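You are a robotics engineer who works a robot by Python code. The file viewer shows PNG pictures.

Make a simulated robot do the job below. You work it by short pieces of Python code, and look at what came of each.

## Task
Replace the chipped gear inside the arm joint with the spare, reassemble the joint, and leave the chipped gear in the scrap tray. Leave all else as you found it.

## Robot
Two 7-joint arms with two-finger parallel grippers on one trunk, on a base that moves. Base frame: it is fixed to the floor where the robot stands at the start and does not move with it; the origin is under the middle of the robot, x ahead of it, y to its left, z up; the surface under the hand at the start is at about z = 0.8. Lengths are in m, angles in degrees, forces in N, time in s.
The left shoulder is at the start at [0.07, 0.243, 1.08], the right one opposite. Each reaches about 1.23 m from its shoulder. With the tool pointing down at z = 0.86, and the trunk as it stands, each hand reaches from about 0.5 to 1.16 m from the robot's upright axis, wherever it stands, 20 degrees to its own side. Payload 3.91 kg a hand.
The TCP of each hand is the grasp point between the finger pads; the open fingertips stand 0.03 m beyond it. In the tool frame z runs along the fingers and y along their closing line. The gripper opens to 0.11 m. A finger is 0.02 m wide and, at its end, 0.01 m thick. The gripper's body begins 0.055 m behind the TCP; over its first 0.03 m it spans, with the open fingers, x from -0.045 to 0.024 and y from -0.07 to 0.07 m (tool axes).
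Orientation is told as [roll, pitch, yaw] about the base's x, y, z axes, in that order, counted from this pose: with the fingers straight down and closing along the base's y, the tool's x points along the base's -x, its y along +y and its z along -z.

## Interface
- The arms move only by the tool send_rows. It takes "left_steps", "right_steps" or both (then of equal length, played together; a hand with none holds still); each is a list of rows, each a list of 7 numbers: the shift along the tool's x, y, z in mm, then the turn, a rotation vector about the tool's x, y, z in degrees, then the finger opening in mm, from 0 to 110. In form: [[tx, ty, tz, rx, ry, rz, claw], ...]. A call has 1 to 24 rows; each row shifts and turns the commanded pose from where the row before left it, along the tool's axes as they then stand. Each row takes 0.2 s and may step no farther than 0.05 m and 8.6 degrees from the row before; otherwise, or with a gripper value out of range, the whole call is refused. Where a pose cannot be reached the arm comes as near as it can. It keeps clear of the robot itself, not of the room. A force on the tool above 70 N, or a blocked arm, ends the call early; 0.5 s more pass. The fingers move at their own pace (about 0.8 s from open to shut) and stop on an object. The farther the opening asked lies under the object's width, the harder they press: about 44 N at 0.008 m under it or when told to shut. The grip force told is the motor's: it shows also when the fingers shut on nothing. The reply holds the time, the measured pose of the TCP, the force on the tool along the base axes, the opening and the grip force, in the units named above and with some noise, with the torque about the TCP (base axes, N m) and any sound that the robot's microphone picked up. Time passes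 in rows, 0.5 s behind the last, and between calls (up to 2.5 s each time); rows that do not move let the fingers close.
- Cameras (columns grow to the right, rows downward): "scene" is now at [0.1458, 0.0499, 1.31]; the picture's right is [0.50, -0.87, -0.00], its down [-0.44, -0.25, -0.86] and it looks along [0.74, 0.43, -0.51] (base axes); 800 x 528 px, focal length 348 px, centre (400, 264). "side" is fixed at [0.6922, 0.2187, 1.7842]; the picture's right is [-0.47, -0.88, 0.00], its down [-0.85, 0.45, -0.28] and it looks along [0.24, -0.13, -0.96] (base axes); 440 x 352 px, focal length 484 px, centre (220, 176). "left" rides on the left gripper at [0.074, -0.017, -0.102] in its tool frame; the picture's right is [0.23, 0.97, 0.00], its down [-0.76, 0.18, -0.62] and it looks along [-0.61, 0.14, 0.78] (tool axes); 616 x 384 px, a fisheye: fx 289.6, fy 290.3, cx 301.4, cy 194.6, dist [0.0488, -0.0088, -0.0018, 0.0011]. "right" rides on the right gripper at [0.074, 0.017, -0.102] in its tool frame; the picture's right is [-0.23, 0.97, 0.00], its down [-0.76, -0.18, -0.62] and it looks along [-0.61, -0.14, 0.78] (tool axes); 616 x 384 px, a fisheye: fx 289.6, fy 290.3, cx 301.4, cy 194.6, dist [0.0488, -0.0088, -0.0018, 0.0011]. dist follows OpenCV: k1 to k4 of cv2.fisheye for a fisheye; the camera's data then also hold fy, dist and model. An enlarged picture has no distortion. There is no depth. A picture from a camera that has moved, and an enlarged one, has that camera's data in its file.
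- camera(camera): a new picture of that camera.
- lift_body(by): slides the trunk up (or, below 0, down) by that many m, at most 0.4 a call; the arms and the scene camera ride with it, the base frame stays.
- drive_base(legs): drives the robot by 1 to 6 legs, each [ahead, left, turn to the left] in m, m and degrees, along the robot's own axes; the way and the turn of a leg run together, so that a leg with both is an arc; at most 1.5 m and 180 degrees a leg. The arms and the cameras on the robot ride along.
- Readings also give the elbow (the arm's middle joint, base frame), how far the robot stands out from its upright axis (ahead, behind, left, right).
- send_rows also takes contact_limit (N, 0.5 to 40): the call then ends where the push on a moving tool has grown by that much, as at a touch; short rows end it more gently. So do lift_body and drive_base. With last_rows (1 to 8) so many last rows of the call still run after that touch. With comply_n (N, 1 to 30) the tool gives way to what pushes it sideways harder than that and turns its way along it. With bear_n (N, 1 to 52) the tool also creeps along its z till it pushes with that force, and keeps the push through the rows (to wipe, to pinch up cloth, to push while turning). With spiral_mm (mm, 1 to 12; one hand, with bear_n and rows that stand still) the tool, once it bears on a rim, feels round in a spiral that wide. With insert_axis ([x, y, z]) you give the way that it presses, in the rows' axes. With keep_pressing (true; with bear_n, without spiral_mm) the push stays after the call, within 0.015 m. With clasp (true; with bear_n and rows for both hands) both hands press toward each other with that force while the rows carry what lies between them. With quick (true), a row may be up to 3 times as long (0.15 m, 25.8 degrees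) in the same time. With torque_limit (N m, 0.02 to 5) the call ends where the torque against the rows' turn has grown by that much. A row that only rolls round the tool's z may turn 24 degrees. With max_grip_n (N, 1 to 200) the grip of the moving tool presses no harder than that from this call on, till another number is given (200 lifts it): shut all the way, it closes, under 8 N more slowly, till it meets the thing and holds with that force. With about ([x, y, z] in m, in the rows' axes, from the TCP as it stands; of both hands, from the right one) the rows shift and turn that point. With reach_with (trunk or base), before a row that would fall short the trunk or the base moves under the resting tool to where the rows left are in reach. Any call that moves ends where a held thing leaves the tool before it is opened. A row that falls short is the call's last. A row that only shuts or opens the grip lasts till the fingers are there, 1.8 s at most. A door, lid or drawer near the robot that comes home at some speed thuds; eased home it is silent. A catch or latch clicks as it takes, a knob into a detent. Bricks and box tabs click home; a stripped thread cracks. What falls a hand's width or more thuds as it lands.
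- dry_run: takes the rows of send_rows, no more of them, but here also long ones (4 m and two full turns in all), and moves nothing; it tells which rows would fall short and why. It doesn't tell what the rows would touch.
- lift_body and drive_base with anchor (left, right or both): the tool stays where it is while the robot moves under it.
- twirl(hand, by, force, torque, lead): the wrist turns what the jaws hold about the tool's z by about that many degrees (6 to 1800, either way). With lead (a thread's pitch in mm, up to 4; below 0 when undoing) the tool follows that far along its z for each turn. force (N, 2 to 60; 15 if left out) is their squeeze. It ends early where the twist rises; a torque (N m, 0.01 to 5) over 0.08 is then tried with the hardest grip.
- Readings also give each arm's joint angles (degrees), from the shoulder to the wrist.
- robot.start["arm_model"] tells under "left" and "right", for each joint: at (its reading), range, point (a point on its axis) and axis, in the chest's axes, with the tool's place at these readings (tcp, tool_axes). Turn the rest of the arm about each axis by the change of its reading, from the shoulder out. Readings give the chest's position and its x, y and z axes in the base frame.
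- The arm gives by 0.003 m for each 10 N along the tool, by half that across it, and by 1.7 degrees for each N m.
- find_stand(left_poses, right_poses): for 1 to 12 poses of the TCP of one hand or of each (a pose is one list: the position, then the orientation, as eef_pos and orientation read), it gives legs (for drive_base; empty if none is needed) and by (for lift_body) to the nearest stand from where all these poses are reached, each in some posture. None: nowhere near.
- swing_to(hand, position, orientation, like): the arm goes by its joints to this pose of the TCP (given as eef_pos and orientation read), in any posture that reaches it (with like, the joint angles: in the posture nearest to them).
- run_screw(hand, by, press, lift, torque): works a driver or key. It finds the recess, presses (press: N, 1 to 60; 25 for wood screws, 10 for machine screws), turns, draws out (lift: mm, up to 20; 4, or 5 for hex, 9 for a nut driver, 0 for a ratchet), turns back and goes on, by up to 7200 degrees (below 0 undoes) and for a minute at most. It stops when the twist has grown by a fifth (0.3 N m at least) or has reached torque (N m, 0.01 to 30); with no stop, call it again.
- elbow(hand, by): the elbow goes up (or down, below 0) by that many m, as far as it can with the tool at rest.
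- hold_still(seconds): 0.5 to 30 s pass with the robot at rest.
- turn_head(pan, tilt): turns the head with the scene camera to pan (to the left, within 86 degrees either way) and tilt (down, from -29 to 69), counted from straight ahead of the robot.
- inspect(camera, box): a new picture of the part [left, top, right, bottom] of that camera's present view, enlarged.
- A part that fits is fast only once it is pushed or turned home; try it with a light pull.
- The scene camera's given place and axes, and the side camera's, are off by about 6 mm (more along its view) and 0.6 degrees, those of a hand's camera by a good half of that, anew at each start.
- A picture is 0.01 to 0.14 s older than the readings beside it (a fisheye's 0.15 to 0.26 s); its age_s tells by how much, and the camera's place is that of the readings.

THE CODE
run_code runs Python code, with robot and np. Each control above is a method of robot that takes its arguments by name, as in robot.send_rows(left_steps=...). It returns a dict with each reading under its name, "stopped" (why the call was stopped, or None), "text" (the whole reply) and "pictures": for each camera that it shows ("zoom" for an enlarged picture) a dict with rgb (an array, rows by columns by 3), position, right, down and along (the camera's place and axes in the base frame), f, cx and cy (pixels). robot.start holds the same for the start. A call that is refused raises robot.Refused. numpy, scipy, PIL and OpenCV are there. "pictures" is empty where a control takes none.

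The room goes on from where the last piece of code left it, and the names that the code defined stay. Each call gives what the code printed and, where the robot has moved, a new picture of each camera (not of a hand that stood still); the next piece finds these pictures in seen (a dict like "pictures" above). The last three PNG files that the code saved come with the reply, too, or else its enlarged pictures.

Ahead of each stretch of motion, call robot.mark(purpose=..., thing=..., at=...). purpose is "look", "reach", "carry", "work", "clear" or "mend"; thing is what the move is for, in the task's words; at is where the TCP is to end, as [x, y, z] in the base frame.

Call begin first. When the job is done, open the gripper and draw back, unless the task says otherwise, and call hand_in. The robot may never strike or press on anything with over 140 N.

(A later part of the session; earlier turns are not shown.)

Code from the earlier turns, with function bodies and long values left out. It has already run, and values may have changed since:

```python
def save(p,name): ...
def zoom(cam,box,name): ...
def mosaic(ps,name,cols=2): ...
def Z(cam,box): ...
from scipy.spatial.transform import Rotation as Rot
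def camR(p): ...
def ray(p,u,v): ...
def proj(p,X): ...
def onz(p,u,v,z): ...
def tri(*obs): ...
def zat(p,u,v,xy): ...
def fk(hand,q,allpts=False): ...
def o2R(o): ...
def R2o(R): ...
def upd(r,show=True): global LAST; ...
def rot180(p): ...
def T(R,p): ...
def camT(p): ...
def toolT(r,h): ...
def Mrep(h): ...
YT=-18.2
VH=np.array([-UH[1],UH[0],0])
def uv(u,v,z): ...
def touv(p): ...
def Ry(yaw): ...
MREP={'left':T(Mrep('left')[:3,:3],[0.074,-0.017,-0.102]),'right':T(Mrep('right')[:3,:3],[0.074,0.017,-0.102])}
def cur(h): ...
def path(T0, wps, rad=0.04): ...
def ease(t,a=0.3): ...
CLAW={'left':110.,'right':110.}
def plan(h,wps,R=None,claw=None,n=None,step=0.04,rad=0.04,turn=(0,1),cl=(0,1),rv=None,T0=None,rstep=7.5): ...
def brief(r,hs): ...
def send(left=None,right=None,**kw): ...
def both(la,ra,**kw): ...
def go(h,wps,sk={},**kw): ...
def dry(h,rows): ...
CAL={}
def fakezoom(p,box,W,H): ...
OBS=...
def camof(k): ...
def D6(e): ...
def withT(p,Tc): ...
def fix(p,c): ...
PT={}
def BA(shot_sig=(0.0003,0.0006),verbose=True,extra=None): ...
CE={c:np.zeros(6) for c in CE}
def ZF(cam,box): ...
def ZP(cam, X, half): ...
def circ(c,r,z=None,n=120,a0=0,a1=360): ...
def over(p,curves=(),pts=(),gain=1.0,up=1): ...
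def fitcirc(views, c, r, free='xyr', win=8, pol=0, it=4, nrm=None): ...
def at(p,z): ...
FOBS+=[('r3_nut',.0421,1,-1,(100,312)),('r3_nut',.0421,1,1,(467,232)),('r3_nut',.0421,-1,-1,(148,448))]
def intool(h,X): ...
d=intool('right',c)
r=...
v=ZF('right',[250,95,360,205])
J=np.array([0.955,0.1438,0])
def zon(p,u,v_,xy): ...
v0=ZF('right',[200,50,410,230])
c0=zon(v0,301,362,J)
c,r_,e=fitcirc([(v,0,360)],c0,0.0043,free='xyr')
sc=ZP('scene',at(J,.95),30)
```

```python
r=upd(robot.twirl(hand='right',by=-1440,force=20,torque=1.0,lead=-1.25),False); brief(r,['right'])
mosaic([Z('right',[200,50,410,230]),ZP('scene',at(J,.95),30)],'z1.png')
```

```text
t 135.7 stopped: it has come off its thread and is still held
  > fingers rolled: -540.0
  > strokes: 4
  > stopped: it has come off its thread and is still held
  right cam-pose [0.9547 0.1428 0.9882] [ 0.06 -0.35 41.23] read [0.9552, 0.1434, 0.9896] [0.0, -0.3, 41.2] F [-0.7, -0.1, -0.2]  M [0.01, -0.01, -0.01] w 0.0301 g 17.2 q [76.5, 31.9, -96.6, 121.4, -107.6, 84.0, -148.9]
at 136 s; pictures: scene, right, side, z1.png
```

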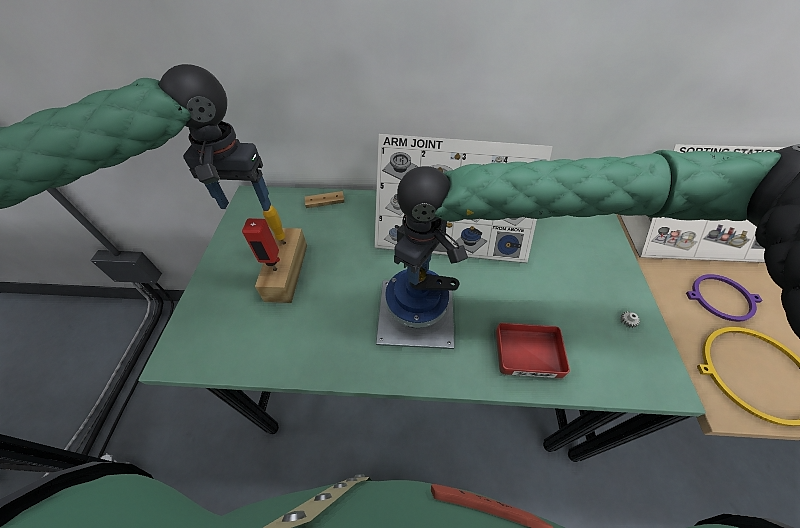

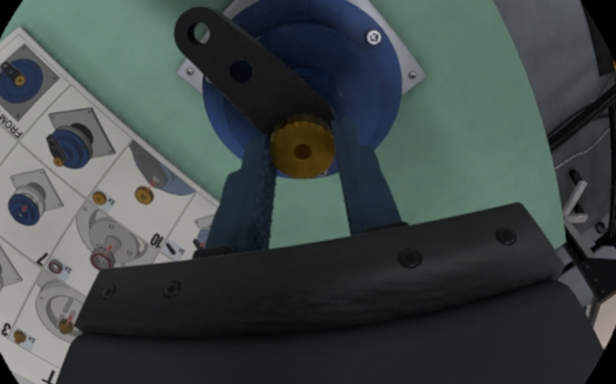

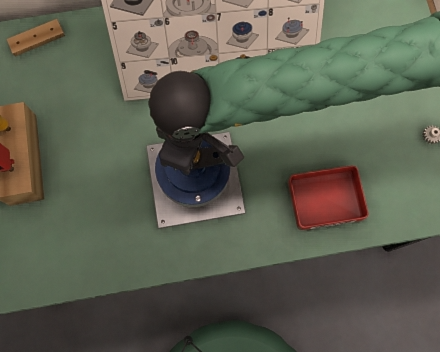

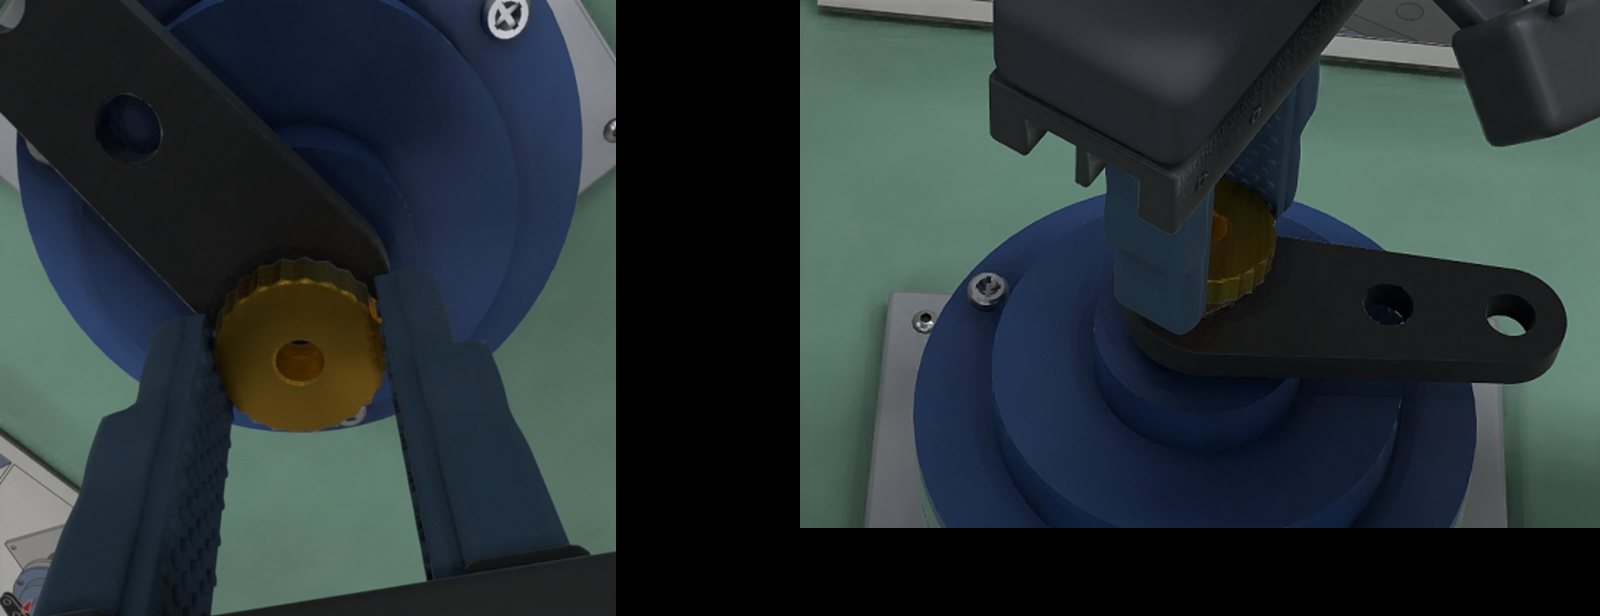

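```python
NUTP=uv(0.985,0.265,0)
CLAW['right']=0.
robot.mark(purpose='carry',thing='knurled nut: set it on the bench',at=list(at(NUTP,0.832)))
Tc=cur('right')
r=go('right',[at(Tc[:3,3],1.03),at(NUTP,1.03),at(NUTP,0.845)],R=Ry(YT),rad=[0.03,0.06],turn=(0.1,0.75),step=0.035)
def down(h,d,limit=3,stp=3,claw=None,**kw):
    n=int(np.ceil(d/stp)); c=CLAW[h] if claw is None else claw
    Tc=cur(h); dv=Tc[:3,:3].T@np.array([0,0,-d/n])
    return send(**{h:[[float(dv[0]),float(dv[1]),float(dv[2]),0,0,0,c]]*n},contact_limit=limit,**kw)
r=down('right',18,limit=3,stp=2)
save(Z('right',[200,50,410,230]),'z1.png')
```

```text
t 139.7 stopped: None
  > right joints allow a turn about the tool's z of: [330.0, -60.0]
  right cam-pose [ 1.0188 -0.0534  0.8446] [ -0.26   0.07 -17.98] read [1.0177, -0.0542, 0.8438] [-0.3, -0.1, -17.9] F [-0.5, -0.5, -0.7]  M [-0.02, -0.02, 0.04] w 0.0294 g 42.9 q [66.6, 42.9, -95.0, 104.2, -113.1, 74.5, -115.3]
t 141.5 stopped: stopped in row 7 (right hand): the force on the tool changed by as much as was asked; the commanded pose now lies on the row's line, as far along as the tool got
  > right joints allow a turn about the tool's z of: [330.0, -60.0]
  > stopped in row 7 (right hand): the force on the tool changed by as much as was asked; the commanded pose now lies on the row's line, as far along as the tool got
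  right cam-pose [ 1.0199 -0.0546  0.8364] [ -0.17  -0.08 -17.96] read [1.0191, -0.0544, 0.8363] [-0.3, -0.1, -17.9] F [-0.6, -0.2, -0.5]  M [0.01, -0.03, -0.01] w 0.0294 g 42.6 q [66.1, 42.6, -95.1, 103.5, -113.4, 73.9, -115.6]
at 142 s; pictures: scene, right, side, z1.png
```

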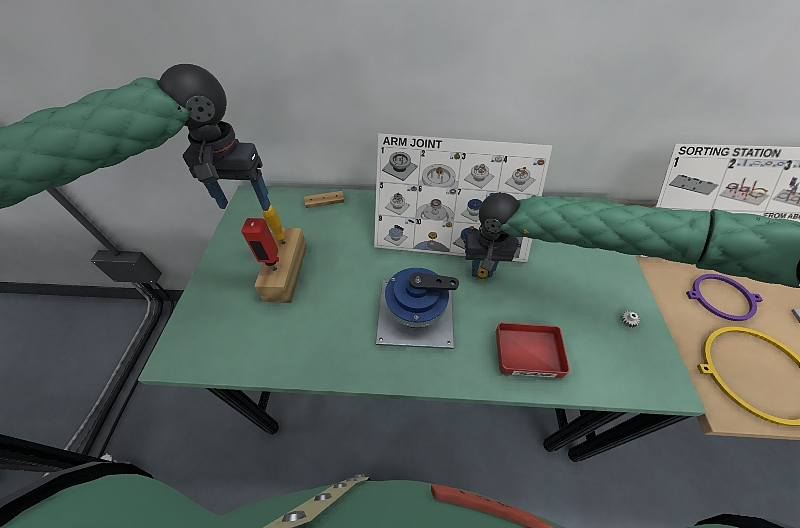

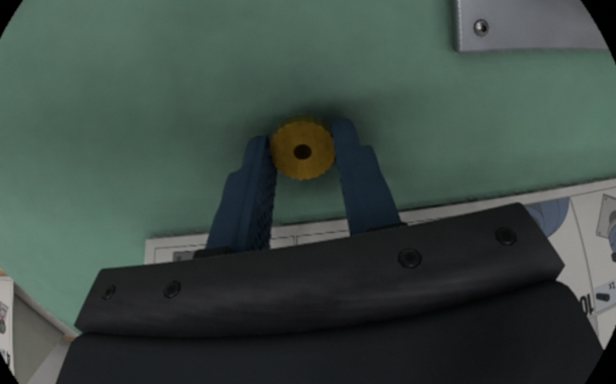

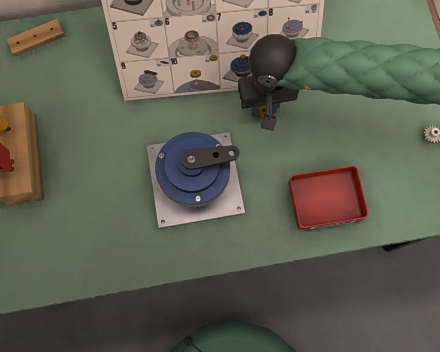

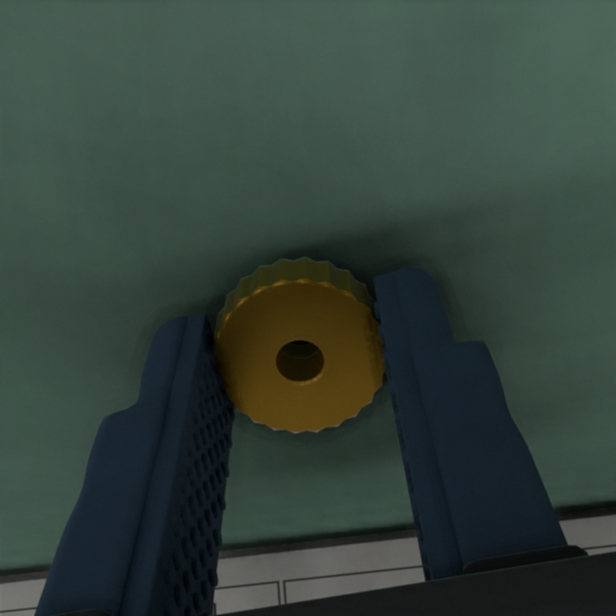

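```python
NUT_T=cur('right')
a=ZP('scene',at(J,.94)-0.03*VH,33); b=ZP('side',at(J,.94)-0.03*VH,30); c=ZP('scene',at(NUTP,.81),22); d=ZP('right',at(J,.93),60) if 0 else ZF('side',[176,145,206,172])
CAL['s4_lever']=a
mosaic([over(a,gain=1.6),over(b,gain=1.5),over(c,gain=1.5),over(d,gain=1.3)],'z1.png')
```

```text
at 142 s; pictures: z1.png
```

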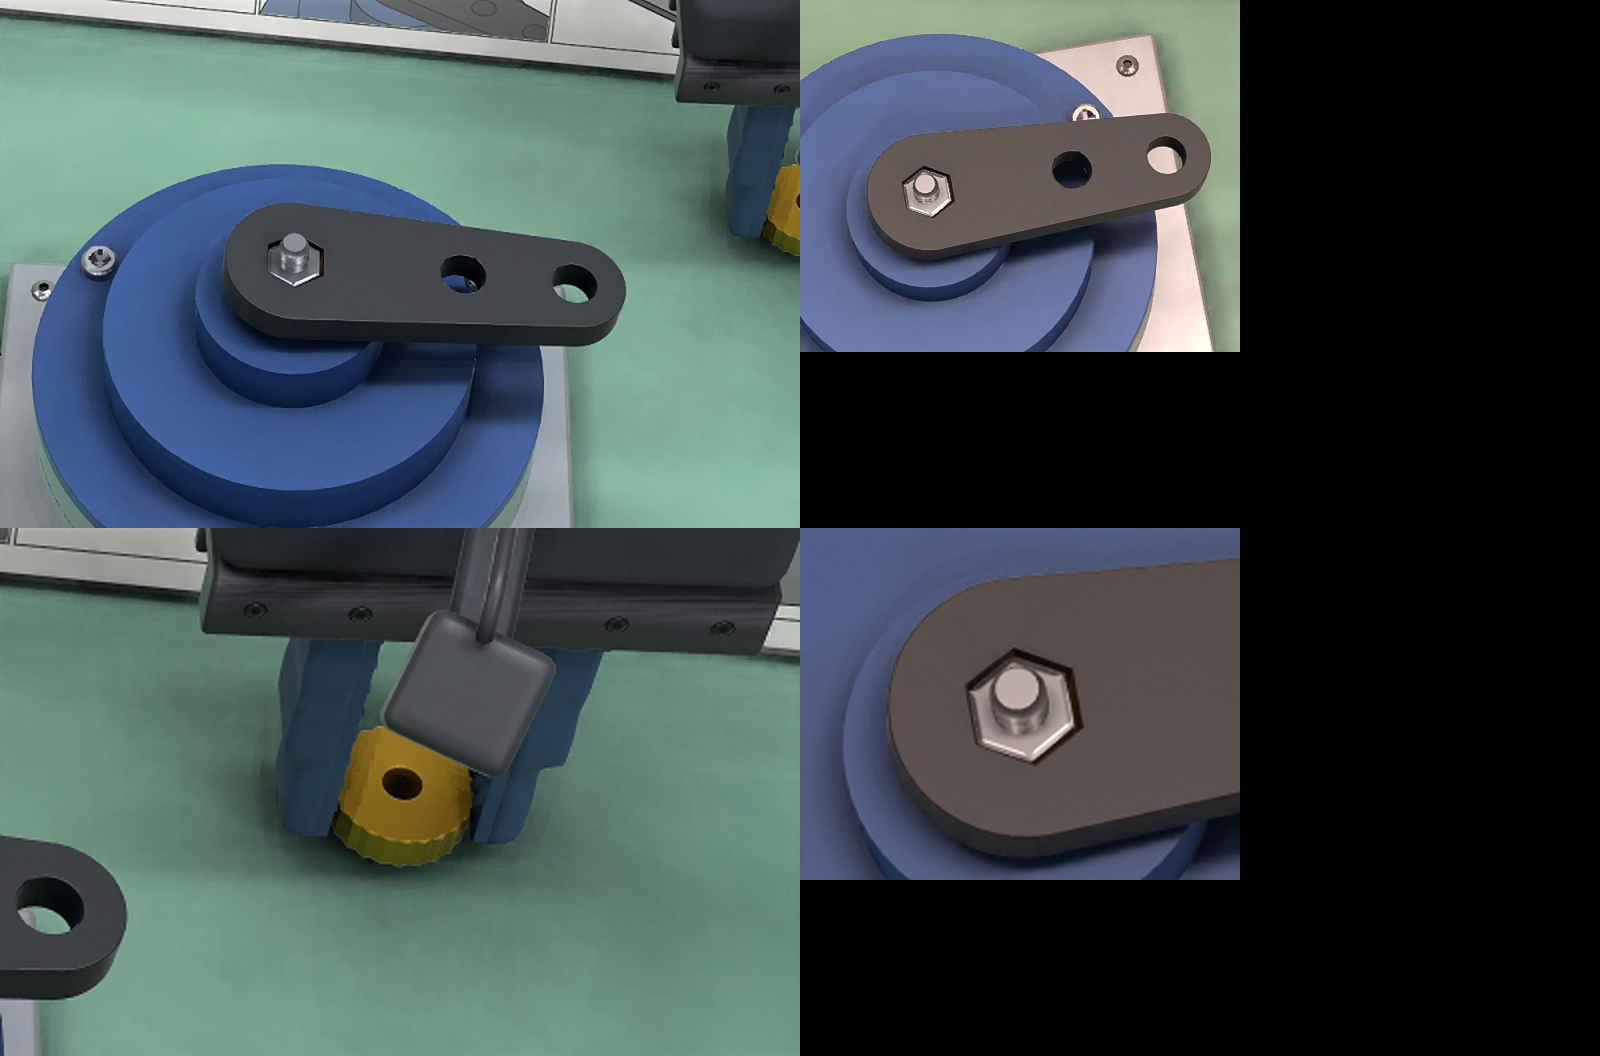

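```python
print('stud top',tri((a,294,243),(d,217,162)))
print('hex corner front',tri((a,294,284),(d,232,230)))
print('lev2',tri((a,574,284),(b,366,155)),'lev1',tri((a,463,274),(b,272,170)))
print('lever top',fitcirc([(a,30,180),(d,0,170)],at(J,.941),.019,'xyr'),fitcirc([(a,120,190),(d,130,190)],at(J,.931),.019,'z'))
print('hub top',fitcirc([(a,80,220),(b,30,220)],at(J,.923),.0255,'xyzr',win=5))
robot.mark(purpose='clear',thing='knurled nut',at=list(at(NUTP,0.90)))
r=send(right=[[0,0,0,0,0,0,48]])
robot.mark(purpose='reach',thing='lever of the arm joint',at=list(at(J,0.958)))
r=go('right',[at(NUT_T[:3,3],1.02),at(J,1.03),at(J,1.0)],R=Ry(YT-90),claw=52,rad=[0.06,0.03],turn=(0.2,0.9))
CAL['r5_hex']=Z('right',[240,50,380,190]); CAL['r5_joint']=Z('right',[160,0,440,200])
mosaic([over(fix(CAL['r5_hex'],'right'),[circ(J,.019,.941)],[at(J,.948)],gain=1.4),CAL['r5_joint']],'z1.png')
```

```text
stud top (array([0.9544, 0.1439, 0.9494]), [0.2, 0.2])
hex corner front (array([0.9473, 0.1458, 0.941 ]), [0.2, 0.2])
lev2 (array([0.9326, 0.0718, 0.9342]), [0.2, 0.2]) lev1 (array([0.9409, 0.1005, 0.9379]), [0.2, 0.2])
lever top (array([0.9547, 0.1429, 0.941 ]), np.float64(0.01908945169528793), 0.554808777940271) (array([0.955 , 0.1438, 0.9309]), np.float64(0.019), 1.482120058699909)
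hub top (array([0.9543, 0.1437, 0.9263]), np.float64(0.02613558715880921), 0.2660352130964283)
t 142.3 stopped: None
  > right joints allow a turn about the tool's z of: [330.0, -60.0]
  right cam-pose [ 1.0194 -0.0554  0.8342] [  0.15   0.08 -17.96] read [1.0197, -0.0547, 0.8362] [0.2, 0.1, -17.9] F [0.2, 0.5, 0.2] [-0.27, -0.33, -0.14] M [-0.01, 0.01, -0.02] w 0.0475 g 0.2 q [66.0, 42.8, -95.0, 103.5, -113.1, 73.6, -115.9]
t 148.2 stopped: None
  > right joints allow a turn about the tool's z of: [180.0, -170.0]
  right cam-pose [0.956  0.145  0.9995] [   0.12   -0.22 -108.26] read [0.9543, 0.1453, 0.9997] [0.0, -0.2, -108.4] F [-1.0, -0.6, 0.3]  M [0.01, -0.02, 0.01] w 0.0515 g 0.0 q [67.1, 31.7, -85.0, 121.6, -110.8, 94.0, -2.0]
at 148 s; pictures: scene, right, side, z1.png
```

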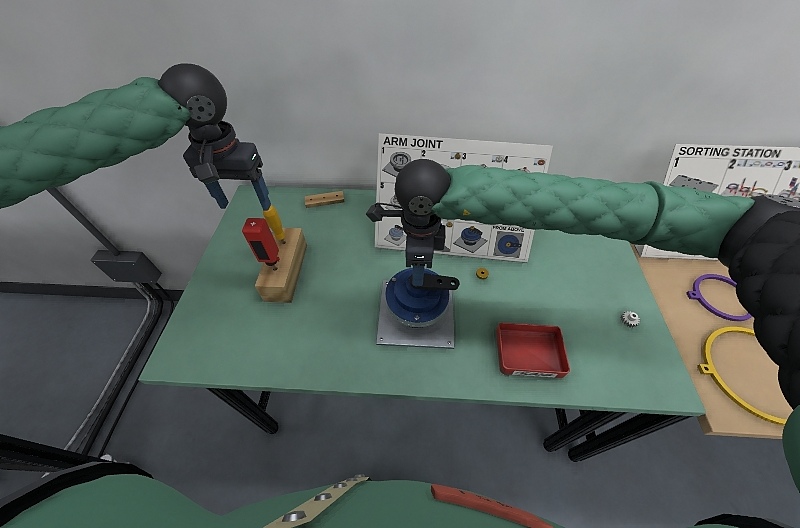

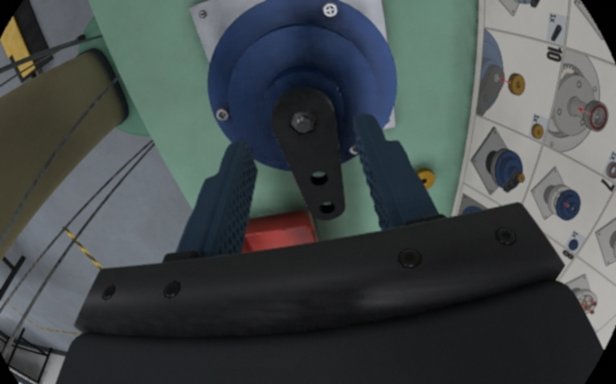

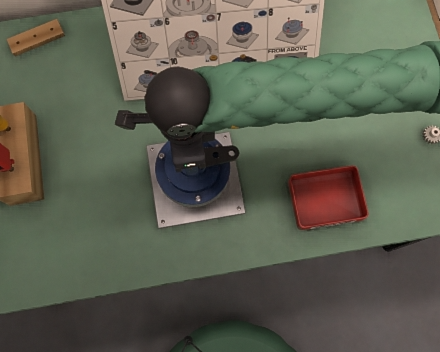

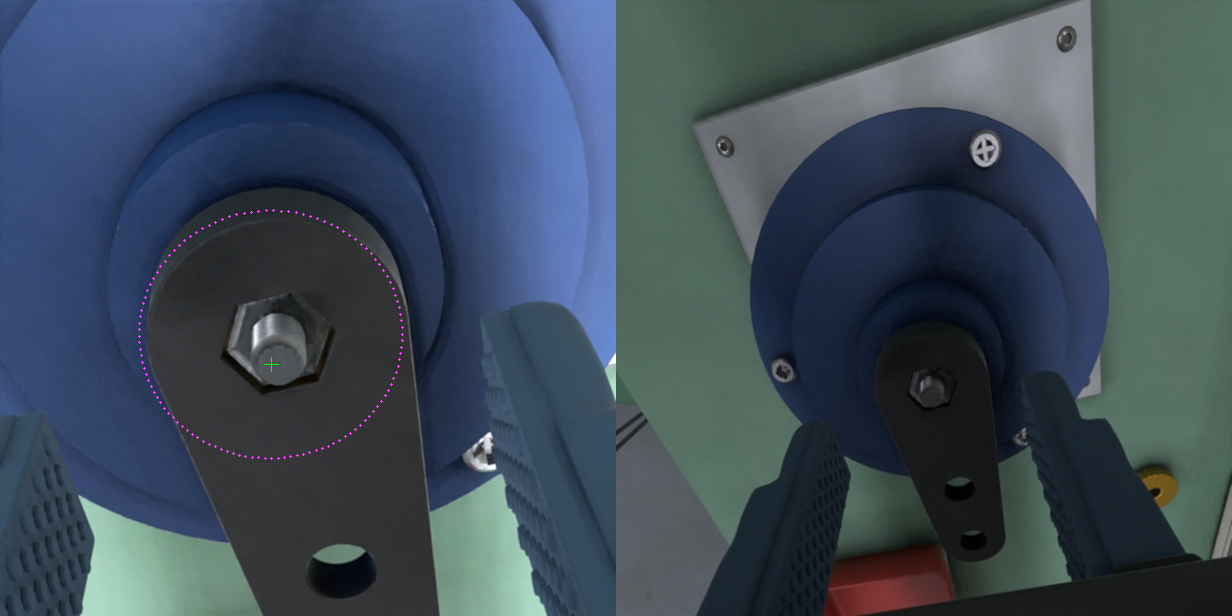

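```python
OBS['r5_joint']=dict(scrL=(370,149),scrF=(167,371),fl=(108,146),bl=(451,38))
OBS['r5_hex']=dict(stud=(279,365))
CAL['s4_lever']=withT(a,camT(a)@np.linalg.inv(D6(CE['scene'])))
OBS['s4_lever']=dict(stud=(294,243),scrL=(98,259),bl=(42,290))
CAL['side_hex']=Z('side',[176,145,206,172]); OBS['side_hex']=dict(stud=(217,162))
BA(shot_sig=(0.0006,0.0008))
def tooltr(p,h):  # picture re-expressed in the tool frame
    return withT(p,MREP[h]@D6(CE[h]))
p=tooltr(Z('right',[200,50,410,230]),'right')
print('held nut centre',onz(p,300,362,0.0217), onz(p,216,355,0.0217),onz(p,386,355,0.0217))
v=fix(CAL['r5_hex'],'right'); s=onz(v,279,365,PT['stud'][2]); print(s,intool('right',s))
v=fix(CAL['r5_joint'],'right'); print('lev1',tri((v,343,489),(a,463,274),(b,272,170)),'lev2',tri((v,357,540),(a,574,284),(b,366,155)))
```

```text
chi2 74.17851678363314 n 165 finger [ 0.0097  0.0007 -0.0016]
scene [1.37 2.87 4.45] [ 0.13 -0.31  0.29] sd [1.58 1.63 1.69] [0.1  0.11 0.08]
side [-3.54 -0.18 11.74] [-0.38 -0.09 -0.09] sd [2.55 2.21 2.55] [0.14 0.16 0.1 ]
right [-0.79  2.6   6.99] [-0.04  0.14  0.18] sd [0.28 0.78 1.02] [0.12 0.1  0.07]
left [-2.71 -0.41  2.64] [-0.57 -0.37  0.05] sd [0.46 0.8  1.01] [0.14 0.15 0.08]
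big [('r2_blk', 'mhole', array([-2.6, -0.7])), ('l2_blk', 'fing', array([0.1, 3.3]))]
 shot l1 [0.33 0.23 0.17] [-0.017  0.023  0.002]
 shot l2 [-0.11 -0.25 -0.21] [ 0.009 -0.026  0.012]
 shot r2 [ 0.47 -0.04  0.27] [ 0.013  0.001 -0.006]
 shot r3 [-0.35  0.63 -0.11] [-0.013 -0.004  0.008]
 shot r5 [-0.73  0.2   0.07] [-0.01  -0.005 -0.004]
 shot s0 [ 0.04  0.34 -0.09] [-0.005  0.008 -0.001]
 shot s1 [ 0.02 -0.16  0.12] [-0.005 -0.011  0.002]
 shot s4 [-0.04 -0.13  0.03] [0.011 0.001 0.   ]
 shot side [-0.05 -0.    0.11] [-0.002 -0.001 -0.001]
bl [1.0539 0.1942 0.8074] [0.9406 0.5137 0.8074] [0.83 0.47 2.04]
br [1.0057 0.0461 0.8075] [0.941  0.3579 0.8075] [1.24 0.76 1.73]
dhole [1.1226 0.4561 0.8697] [0.924  0.7839 0.8697] [1.01 0.83 1.61]
dtop [1.1233 0.457  1.0259] [0.9243 0.7849 1.0259] [0.63 0.5  1.53]
fl [0.9049 0.2421 0.8073] [0.784  0.5126 0.8073] [0.53 0.5  1.44]
fr [0.8568 0.0936 0.808 ] [0.7847 0.3565 0.808 ] [0.56 0.57 1.43]
h1 [1.4175 0.3502 0.8137] [1.2372 0.7754 0.8137] [1.59 0.92 1.84]
h2 [1.4161 0.3103 0.8138] [1.2483 0.737  0.8138] [1.62 0.9  1.84]
h3 [1.4145 0.2701 0.8137] [1.2594 0.6984 0.8137] [1.66 0.88 1.87]
kbr [1.2431 0.3829 0.8699] [1.0613 0.752  0.8699] [1.11 0.76 1.67]
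kfl [1.0825 0.5042 0.8699] [0.8709 0.8171 0.8699] [0.66 0.77 1.49]
kfr [1.062  0.4376 0.8699] [0.8722 0.7474 0.8699] [0.63 0.67 1.46]
kfrb [1.0624 0.4379 0.8001] [0.8724 0.7478 0.8001] [0.97 0.81 1.67]
lev1 [0.9415 0.1006 0.9401] [0.863  0.3896 0.9401] [0.56 0.55 1.44]
lev2 [0.9321 0.0719 0.9391] [0.863  0.3595 0.9391] [0.51 0.6  1.39]
mhole [1.2031 0.4311 0.8707] [1.0083 0.7853 0.8707] [1.39 0.87 1.86]
mtop [1.2018 0.4341 0.996 ] [1.0061 0.7877 0.996 ] [0.98 0.63 1.62]
nut [0.9554 0.1436 0.9551] [0.8628 0.4348 0.9551] [0.5  0.43 1.43]
scrF [0.8947 0.1634 0.8927] [0.7989 0.4347 0.8927] [0.45 0.45 1.37]
scrL [1.0027 0.1863 0.8923] [0.8944 0.4902 0.8923] [0.58 0.41 1.61]
stud [0.9553 0.1435 0.949 ] [0.8626 0.4347 0.949 ] [0.44 0.48 1.42]
held nut centre [-0.0005 -0.0002  0.0217] [ 0.0044 -0.0146  0.0217] [-0.0026  0.0153  0.0217]
[0.9561 0.1433 0.949 ] [-0.0014  0.0004  0.0506]
lev1 (array([0.942 , 0.1   , 0.9359]), [0.5, 0.2, 0.6]) lev2 (array([0.9332, 0.0714, 0.9333]), [0.4, 0.2, 0.5])
at 148 s; pictures: 148_zoom.png, 149_zoom.png
```

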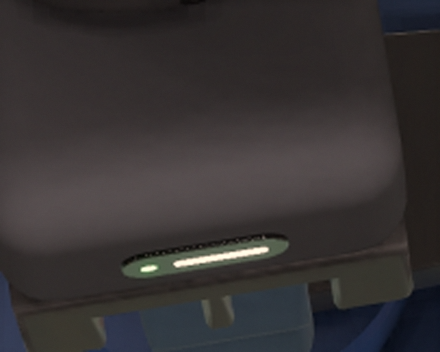

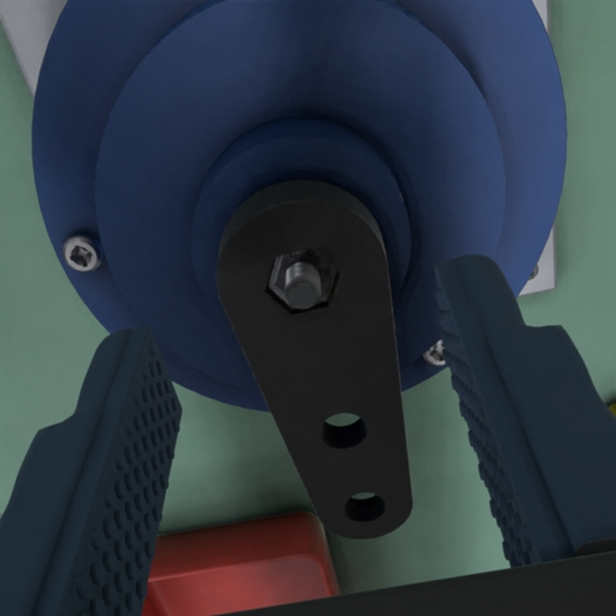

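```python
def rot_tool(R,rv): return R@Rot.from_rotvec(np.radians(rv)).as_matrix()
Rl=rot_tool(Ry(YT-90),[0,5.5,0])
tip=at(s-0.001*VH,0.9312); P=tip-Rl[:,2]*0.03
robot.mark(purpose='reach',thing='lever of the arm joint',at=list(P))
r=go('right',[P],R=Rl,step=0.012)
r=send(right=[[0,0,0,0,0,0,0]])
g1=Z('right',[200,50,410,260])
robot.mark(purpose='carry',thing='lever: lift it off the hex',at=list(P+[0,0,0.03]))
r=down('right',-26,limit=15,stp=-3)
mosaic([g1,Z('right',[200,50,410,260])],'z1.png')
```

```text
t 149.5 stopped: None
  > right joints allow a turn about the tool's z of: [190.0, -170.0]
  right cam-pose [0.9551 0.1395 0.9626] [  -0.28    5.36 -108.32] read [0.9547, 0.1394, 0.962] [-0.3, 5.5, -108.2] F [-0.1, -0.5, -0.3]  M [0.01, -0.02, 0.04] w 0.0515 g 0.1 q [63.3, 34.3, -84.9, 121.0, -113.8, 86.9, -5.1]
t 150.5 stopped: None
  > right joints allow a turn about the tool's z of: [190.0, -170.0]
  right cam-pose [0.9546 0.1387 0.9627] [   0.17    5.38 -108.22] read [0.953, 0.1391, 0.9622] [0.1, 5.4, -108.4] F [0.1, 0.7, 1.4] [0.02, 0.16, 0.5] M [-0.01, 0.02, -0.01] w 0.0369 g 44.2 q [63.2, 34.3, -85.0, 121.2, -114.3, 86.9, -5.0]
t 152.7 stopped: None
  > right joints allow a turn about the tool's z of: [190.0, -170.0]
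  right cam-pose [0.955  0.1386 0.9891] [   0.21    5.36 -108.32] read [0.9545, 0.1393, 0.989] [0.1, 5.5, -108.4] F [-0.2, 0.2, 0.2]  M [0.01, -0.01, -0.03] w 0.0369 g 44.5 q [65.2, 34.4, -84.1, 122.4, -111.9, 88.1, -4.2]
at 153 s; pictures: scene, right, side, z1.png
```

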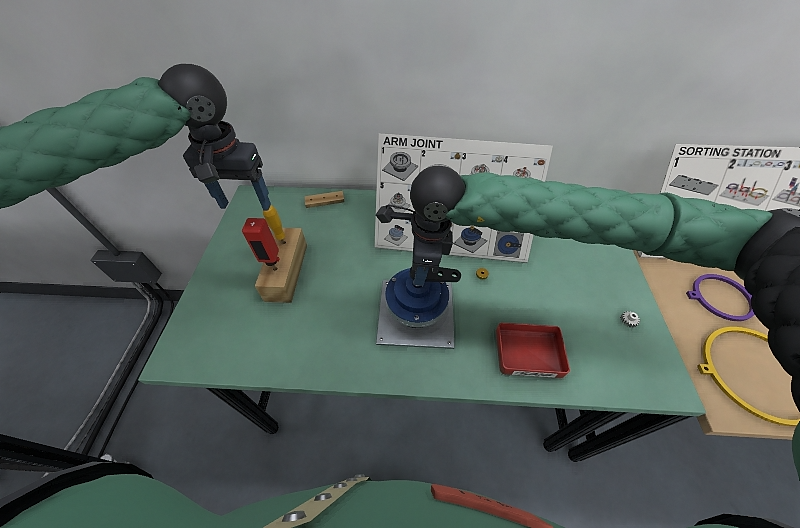

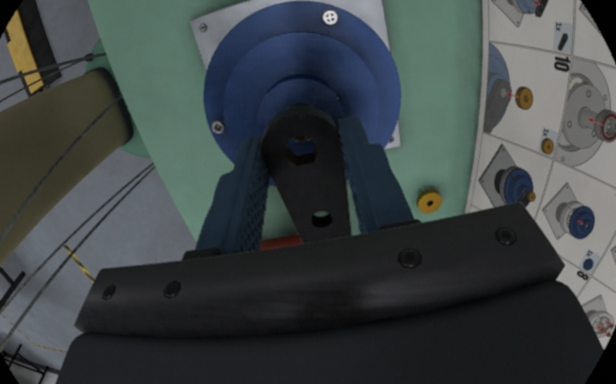

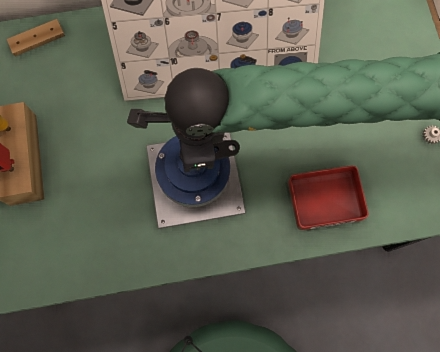

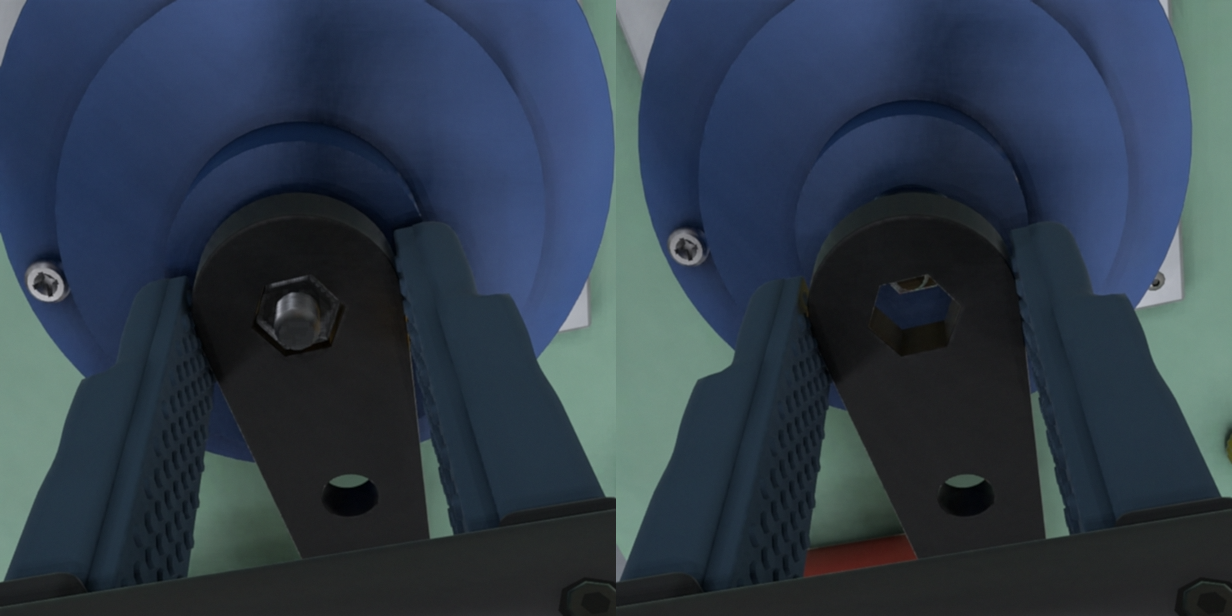

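```python
LEVP=uv(0.905,0.25,0)
robot.mark(purpose='carry',thing='lever: set it on the bench',at=list(at(LEVP,0.831)))
Tc=cur('right')
r=go('right',[at(Tc[:3,3],1.005),at(LEVP,1.005),at(LEVP,0.842)],R=Ry(YT-90),rad=[0.012,0.06],turn=(0.1,0.7),step=0.035)
r=down('right',16,limit=4,stp=2)
LEV_T=cur('right')
mosaic([Z('right',[200,50,410,260]),ZP('scene',at(LEVP,.81)-0.04*VH,35)],'z1.png')
```

```text
t 155.7 stopped: None
  > right joints allow a turn about the tool's z of: [230.0, -160.0]
  right cam-pose [ 0.9389 -0.0433  0.84  ] [  -0.25    0.23 -108.3 ] read [0.9385, -0.0426, 0.841] [-0.3, 0.2, -108.3] F [-0.7, 0.6, -1.2]  M [0.03, 0.02, 0.02] w 0.0369 g 44.1 q [58.1, 48.1, -88.7, 113.8, -118.9, 78.1, -22.0]
t 157.8 stopped: stopped in row 8 (right hand): the force on the tool changed by as much as was asked; the commanded pose now lies on the row's line, as far along as the tool got
  > right joints allow a turn about the tool's z of: [240.0, -160.0]
  > stopped in row 8 (right hand): the force on the tool changed by as much as was asked; the commanded pose now lies on the row's line, as far along as the tool got
  right cam-pose [ 0.936  -0.0439  0.8303] [  -0.28    0.22 -108.13] read [0.9365, -0.0438, 0.8298] [-0.3, 0.3, -108.3] F [-1.4, 0.3, 0.4]  M [0.0, -0.02, 0.04] w 0.0369 g 44.6 q [57.4, 48.1, -89.0, 113.3, -119.6, 77.4, -22.2]
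at 158 s; pictures: scene, right, side, z1.png
```

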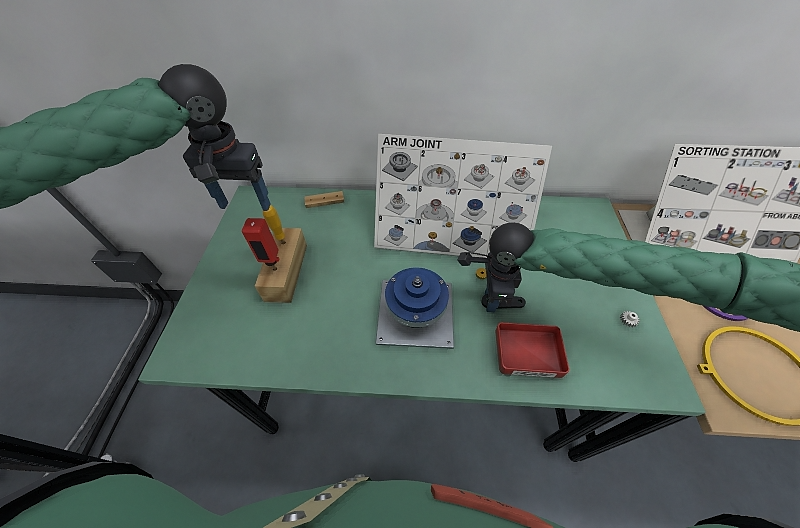

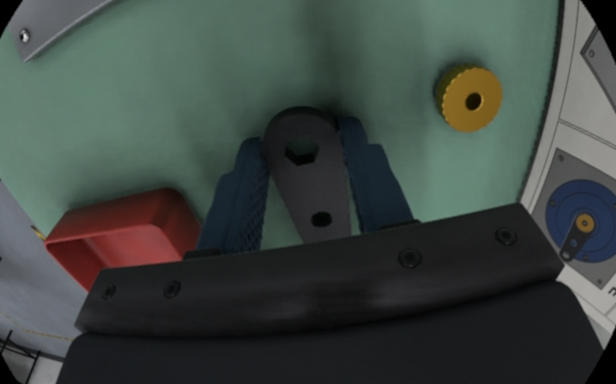

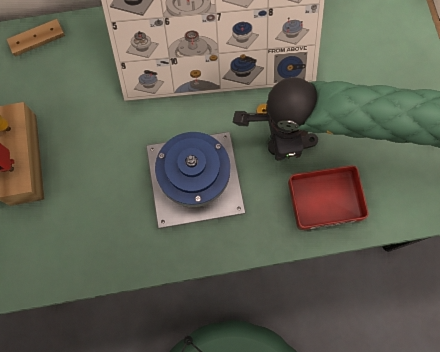

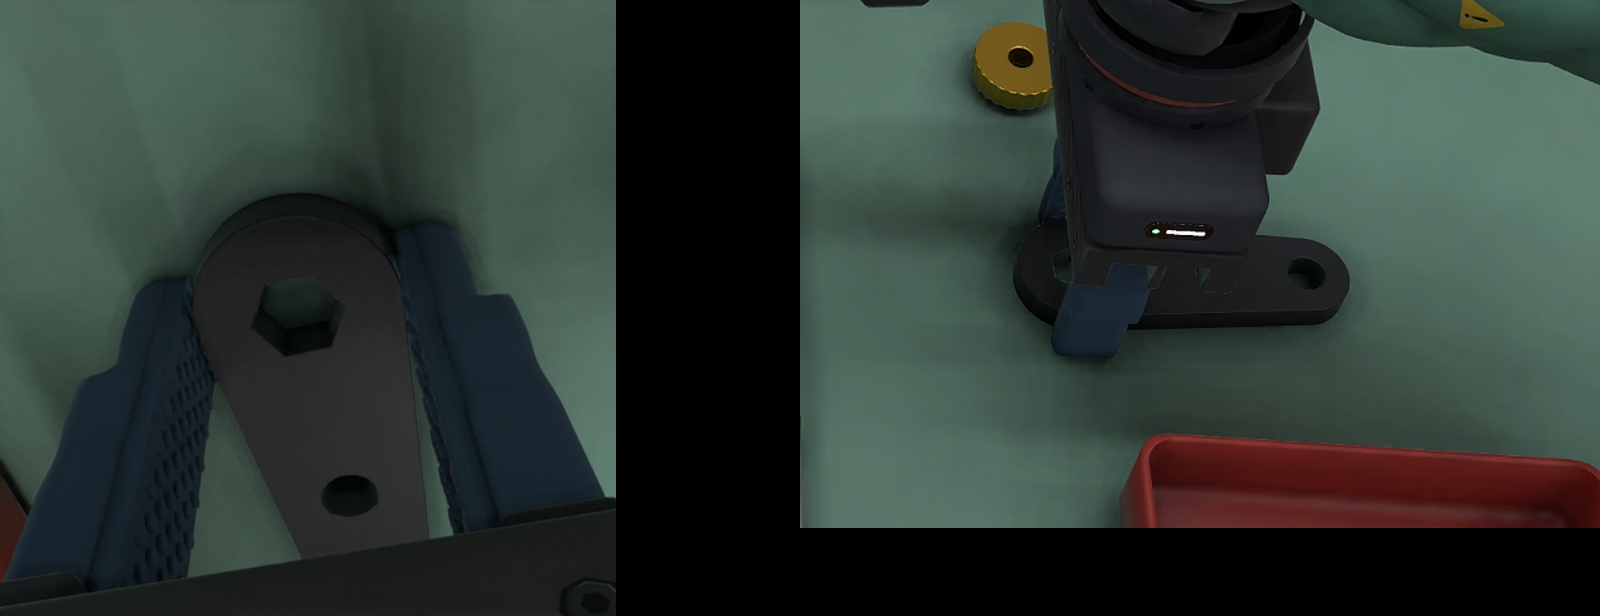

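```python
v=fix(CAL['l2_drv'],'left'); w=fix(CAL['s1_drv'],'scene'); w0=fix(CAL['s0_drv'],'scene')
zt_=PT['dtop'][2]
for k,q in dict(c1=(302,366),c2=(286,443),c3=(255,399),c4=(334,413),eL1=(150,270),eL2=(121,450),eR1=(478,305),eR2=(420,520),eB1=(165,519),eB2=(370,553)).items(): print(k,touv(onz(v,*q,zt_-(0.002 if k[0]=='e' else 0))))
for k,(q1,q2,q3) in dict(padTR=((227,147),(319,211),(247,134)),padTL=((416,186),(259,211),(208,125)),padBR=((233,49),(364,305),(240,255)),padBL=((383,82),(309,304),(204,245))).items():
    X,e=tri((v,*q1),(w,*q2),(w0,*q3)); print(k,touv(X),e)
print(touv(PT['dtop']),touv(PT['dhole']),intool('left',PT['dtop']))
v2=ZF('left',[255,40,365,150]); print(intool('left',onz(v2,294,405,zt_)))
a=ZP('scene',at(PT['dhole'],.93),22)
save(a,'z1.png')
```

```text
c1 [0.9196 0.785  1.0259]
c2 [0.9298 0.7854 1.0259]
c3 [0.925  0.7802 1.0259]
c4 [0.9246 0.7904 1.0259]
eL1 [0.9129 0.7646 1.0239]
eL2 [0.9363 0.7648 1.0239]
eR1 [0.9083 0.8044 1.0239]
eR2 [0.9373 0.8057 1.0239]
eB1 [0.9447 0.7721 1.0239]
eB2 [0.9436 0.8004 1.0239]
padTR [0.9037 0.7714 0.9963] [0.2, 0.4, 0.3]
padTL [0.903  0.7974 0.9955] [0.3, 0.5, 0.3]
padBR [0.9034 0.7713 0.9324] [0.3, 0.2, 0.2]
padBL [0.9032 0.797  0.9313] [0.1, 0.1, 0.1]
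[0.9243 0.7849 1.0259] [0.924  0.7839 0.8697] [ 0.0041 -0.0004  0.074 ]
[ 0.0039 -0.0001  0.074 ]
at 158 s; pictures: z1.png
```

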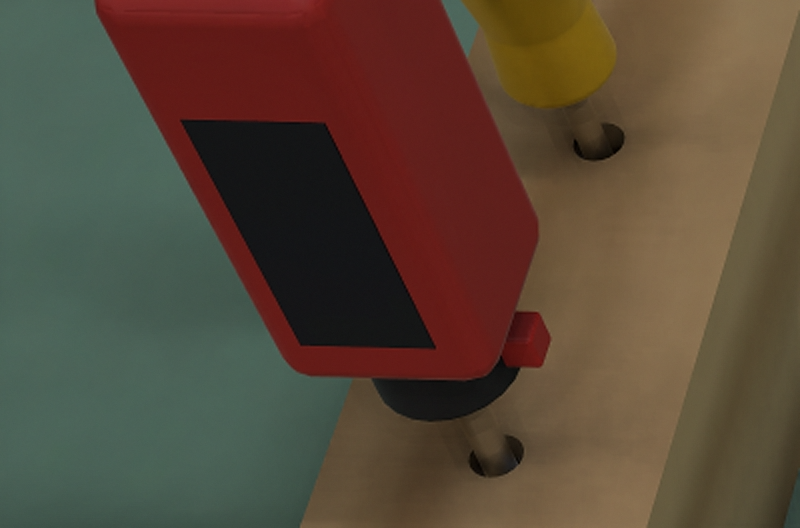

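```python
robot.mark(purpose='clear',thing='lever',at=list(uv(0.86,0.20,1.0)))
r=send(right=[[0,0,0,0,0,0,52]])
Dtop=onz(ZF('left',[255,40,365,150]),294,405,zt_)
robot.mark(purpose='reach',thing='electric screwdriver',at=list(at(Dtop,0.987)))
la=dict(wps=[at(Dtop,1.07),at(Dtop-0.0003*VH,0.987)],R=Ry(YT+1.3),claw=60,step=0.02,turn=(0,0.4))
ra=dict(wps=[at(LEV_T[:3,3],0.90),uv(0.86,0.20,1.0)],R=Ry(YT),turn=(0.25,1))
r=both(la,ra)
mosaic([Z('left',[200,60,420,280]),ZP('scene',at(Dtop,.95),50)],'z1.png')
```

```text
t 158.5 stopped: None
  > right joints allow a turn about the tool's z of: [240.0, -160.0]
  right cam-pose [ 0.9381 -0.0439  0.83  ] [  -0.22    0.16 -108.23] read [0.9368, -0.0453, 0.8306] [-0.4, 0.2, -108.3] F [-0.5, 0.2, 0.3] [-0.41, 0.34, 0.48] M [0.01, -0.03, -0.01] w 0.0518 g 0.1 q [57.5, 48.0, -89.0, 113.1, -119.5, 77.4, -22.3]
t 163.7 stopped: None
  > left joints allow a turn about the tool's z of: [220.0, -120.0]
  > right joints allow a turn about the tool's z of: [290.0, -60.0]
  left cam-pose [1.1231 0.456  0.9892] [ -0.06  -0.03 -16.87] read [1.1211, 0.4557, 0.9893] [0.0, 0.1, -17.0] F [-0.4, 0.3, -0.1]  M [-0.02, -0.02, 0.01] w 0.06 g 0.1 q [55.1, 65.7, -69.2, 119.5, 72.1, -86.6, 53.3]
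  right cam-pose [ 0.8778 -0.0789  0.9978] [  0.21   0.05 -18.3 ] read [0.8772, -0.0796, 0.9982] [0.1, 0.2, -18.3] F [-0.4, -0.4, 0.5]  M [0.0, 0.0, 0.0] w 0.0521 g 0.0 q [73.1, 59.2, -91.8, 128.6, -107.3, 82.6, -109.6]
at 164 s; pictures: scene, right, left, side, z1.png
```

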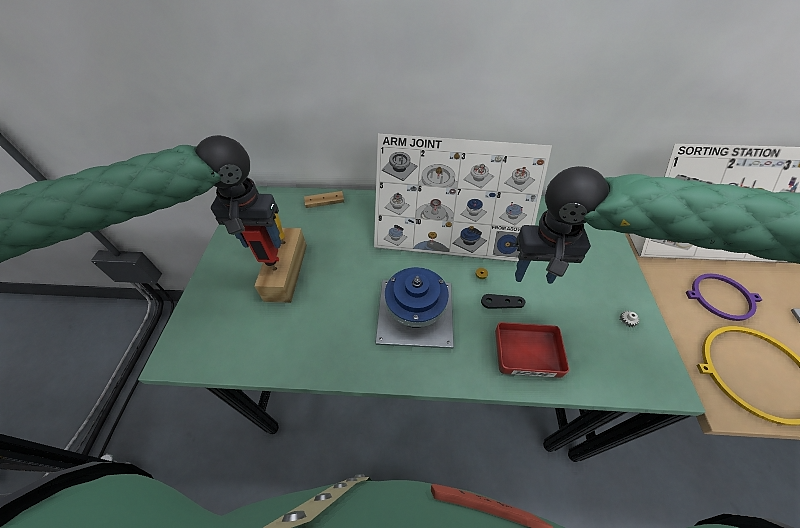

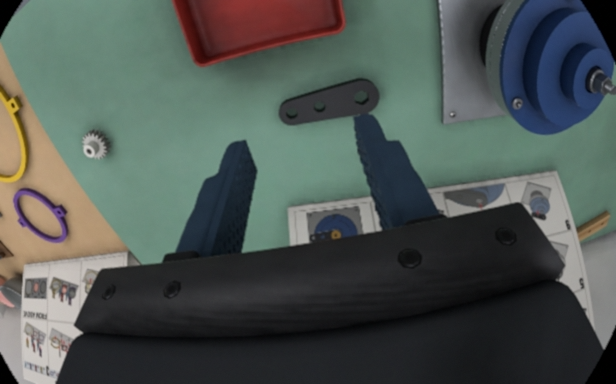

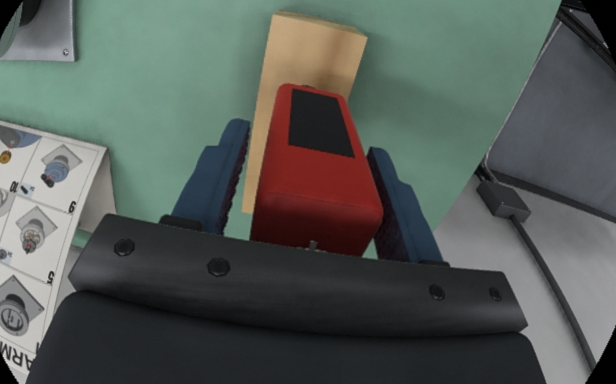

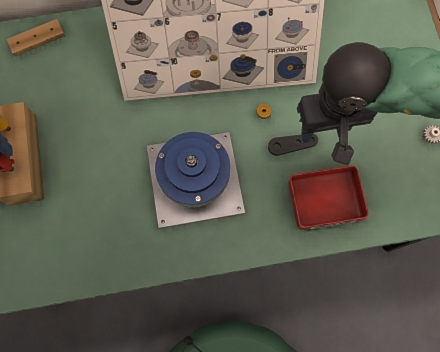

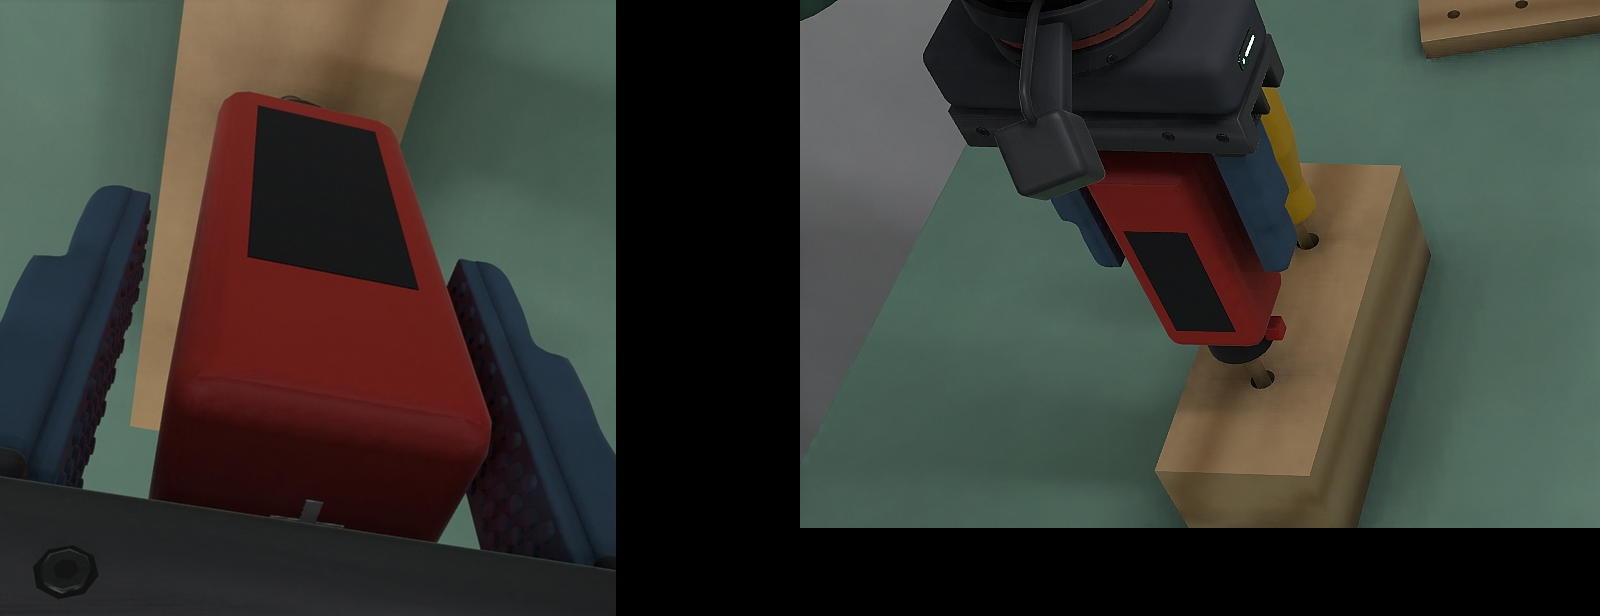

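```python
v=ZF('left',[200,60,420,280])
for k,q,z in [('TR',(247,256),.996),('TL',(419,290),.996),('BR',(258,106),.932),('BL',(376,132),.932),('c1',(314,501),1.026)]: print(k,intool('left',onz(v,*q,z))*1000)
DRV_T=cur('left')
r=send(left=[[0,0,0,0,0,0,0]])
robot.mark(purpose='carry',thing='electric screwdriver: draw it out of its block',at=list(DRV_T[:3,3]+[0,0,0.085]))
r=down('left',-85,limit=20,stp=-5)
mosaic([Z('left',[270,40,350,120]),ZP('scene',at(Dtop,.93),35),Z('side',[0,120,70,190])],'z1.png',3)
```

```text
TR [ 20.2976 -13.0045  -6.7754]
TL [20.4173 13.1487 -6.8007]
BR [ 20.5203 -13.2844  57.2248]
BL [20.7849 12.8689 57.1994]
c1 [  3.9892   0.2054 -36.7795]
t 164.8 stopped: None
  > left joints allow a turn about the tool's z of: [220.0, -120.0]
  left cam-pose [1.1226 0.456  0.9897] [ -0.12   0.01 -16.87] read [1.1208, 0.4552, 0.9897] [0.0, 0.1, -17.0] F [-0.5, -0.5, 2.2] [0.16, -0.66, 1.07] M [-0.17, -0.06, 0.03] w 0.0421 g 44.2 q [55.1, 65.7, -69.1, 119.5, 72.1, -86.8, 53.4]
t 168.7 stopped: None
  > left joints allow a turn about the tool's z of: [220.0, -120.0]
  left cam-pose [1.1244 0.4585 1.0729] [  0.22   0.19 -16.85] read [1.1237, 0.4568, 1.0738] [0.3, 0.2, -17.0] F [0.0, 1.2, -2.8]  M [-0.01, -0.03, -0.01] w 0.0421 g 44.4 q [59.6, 66.6, -65.0, 121.9, 78.1, -93.4, 54.0]
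at 169 s; pictures: scene, left, side
```

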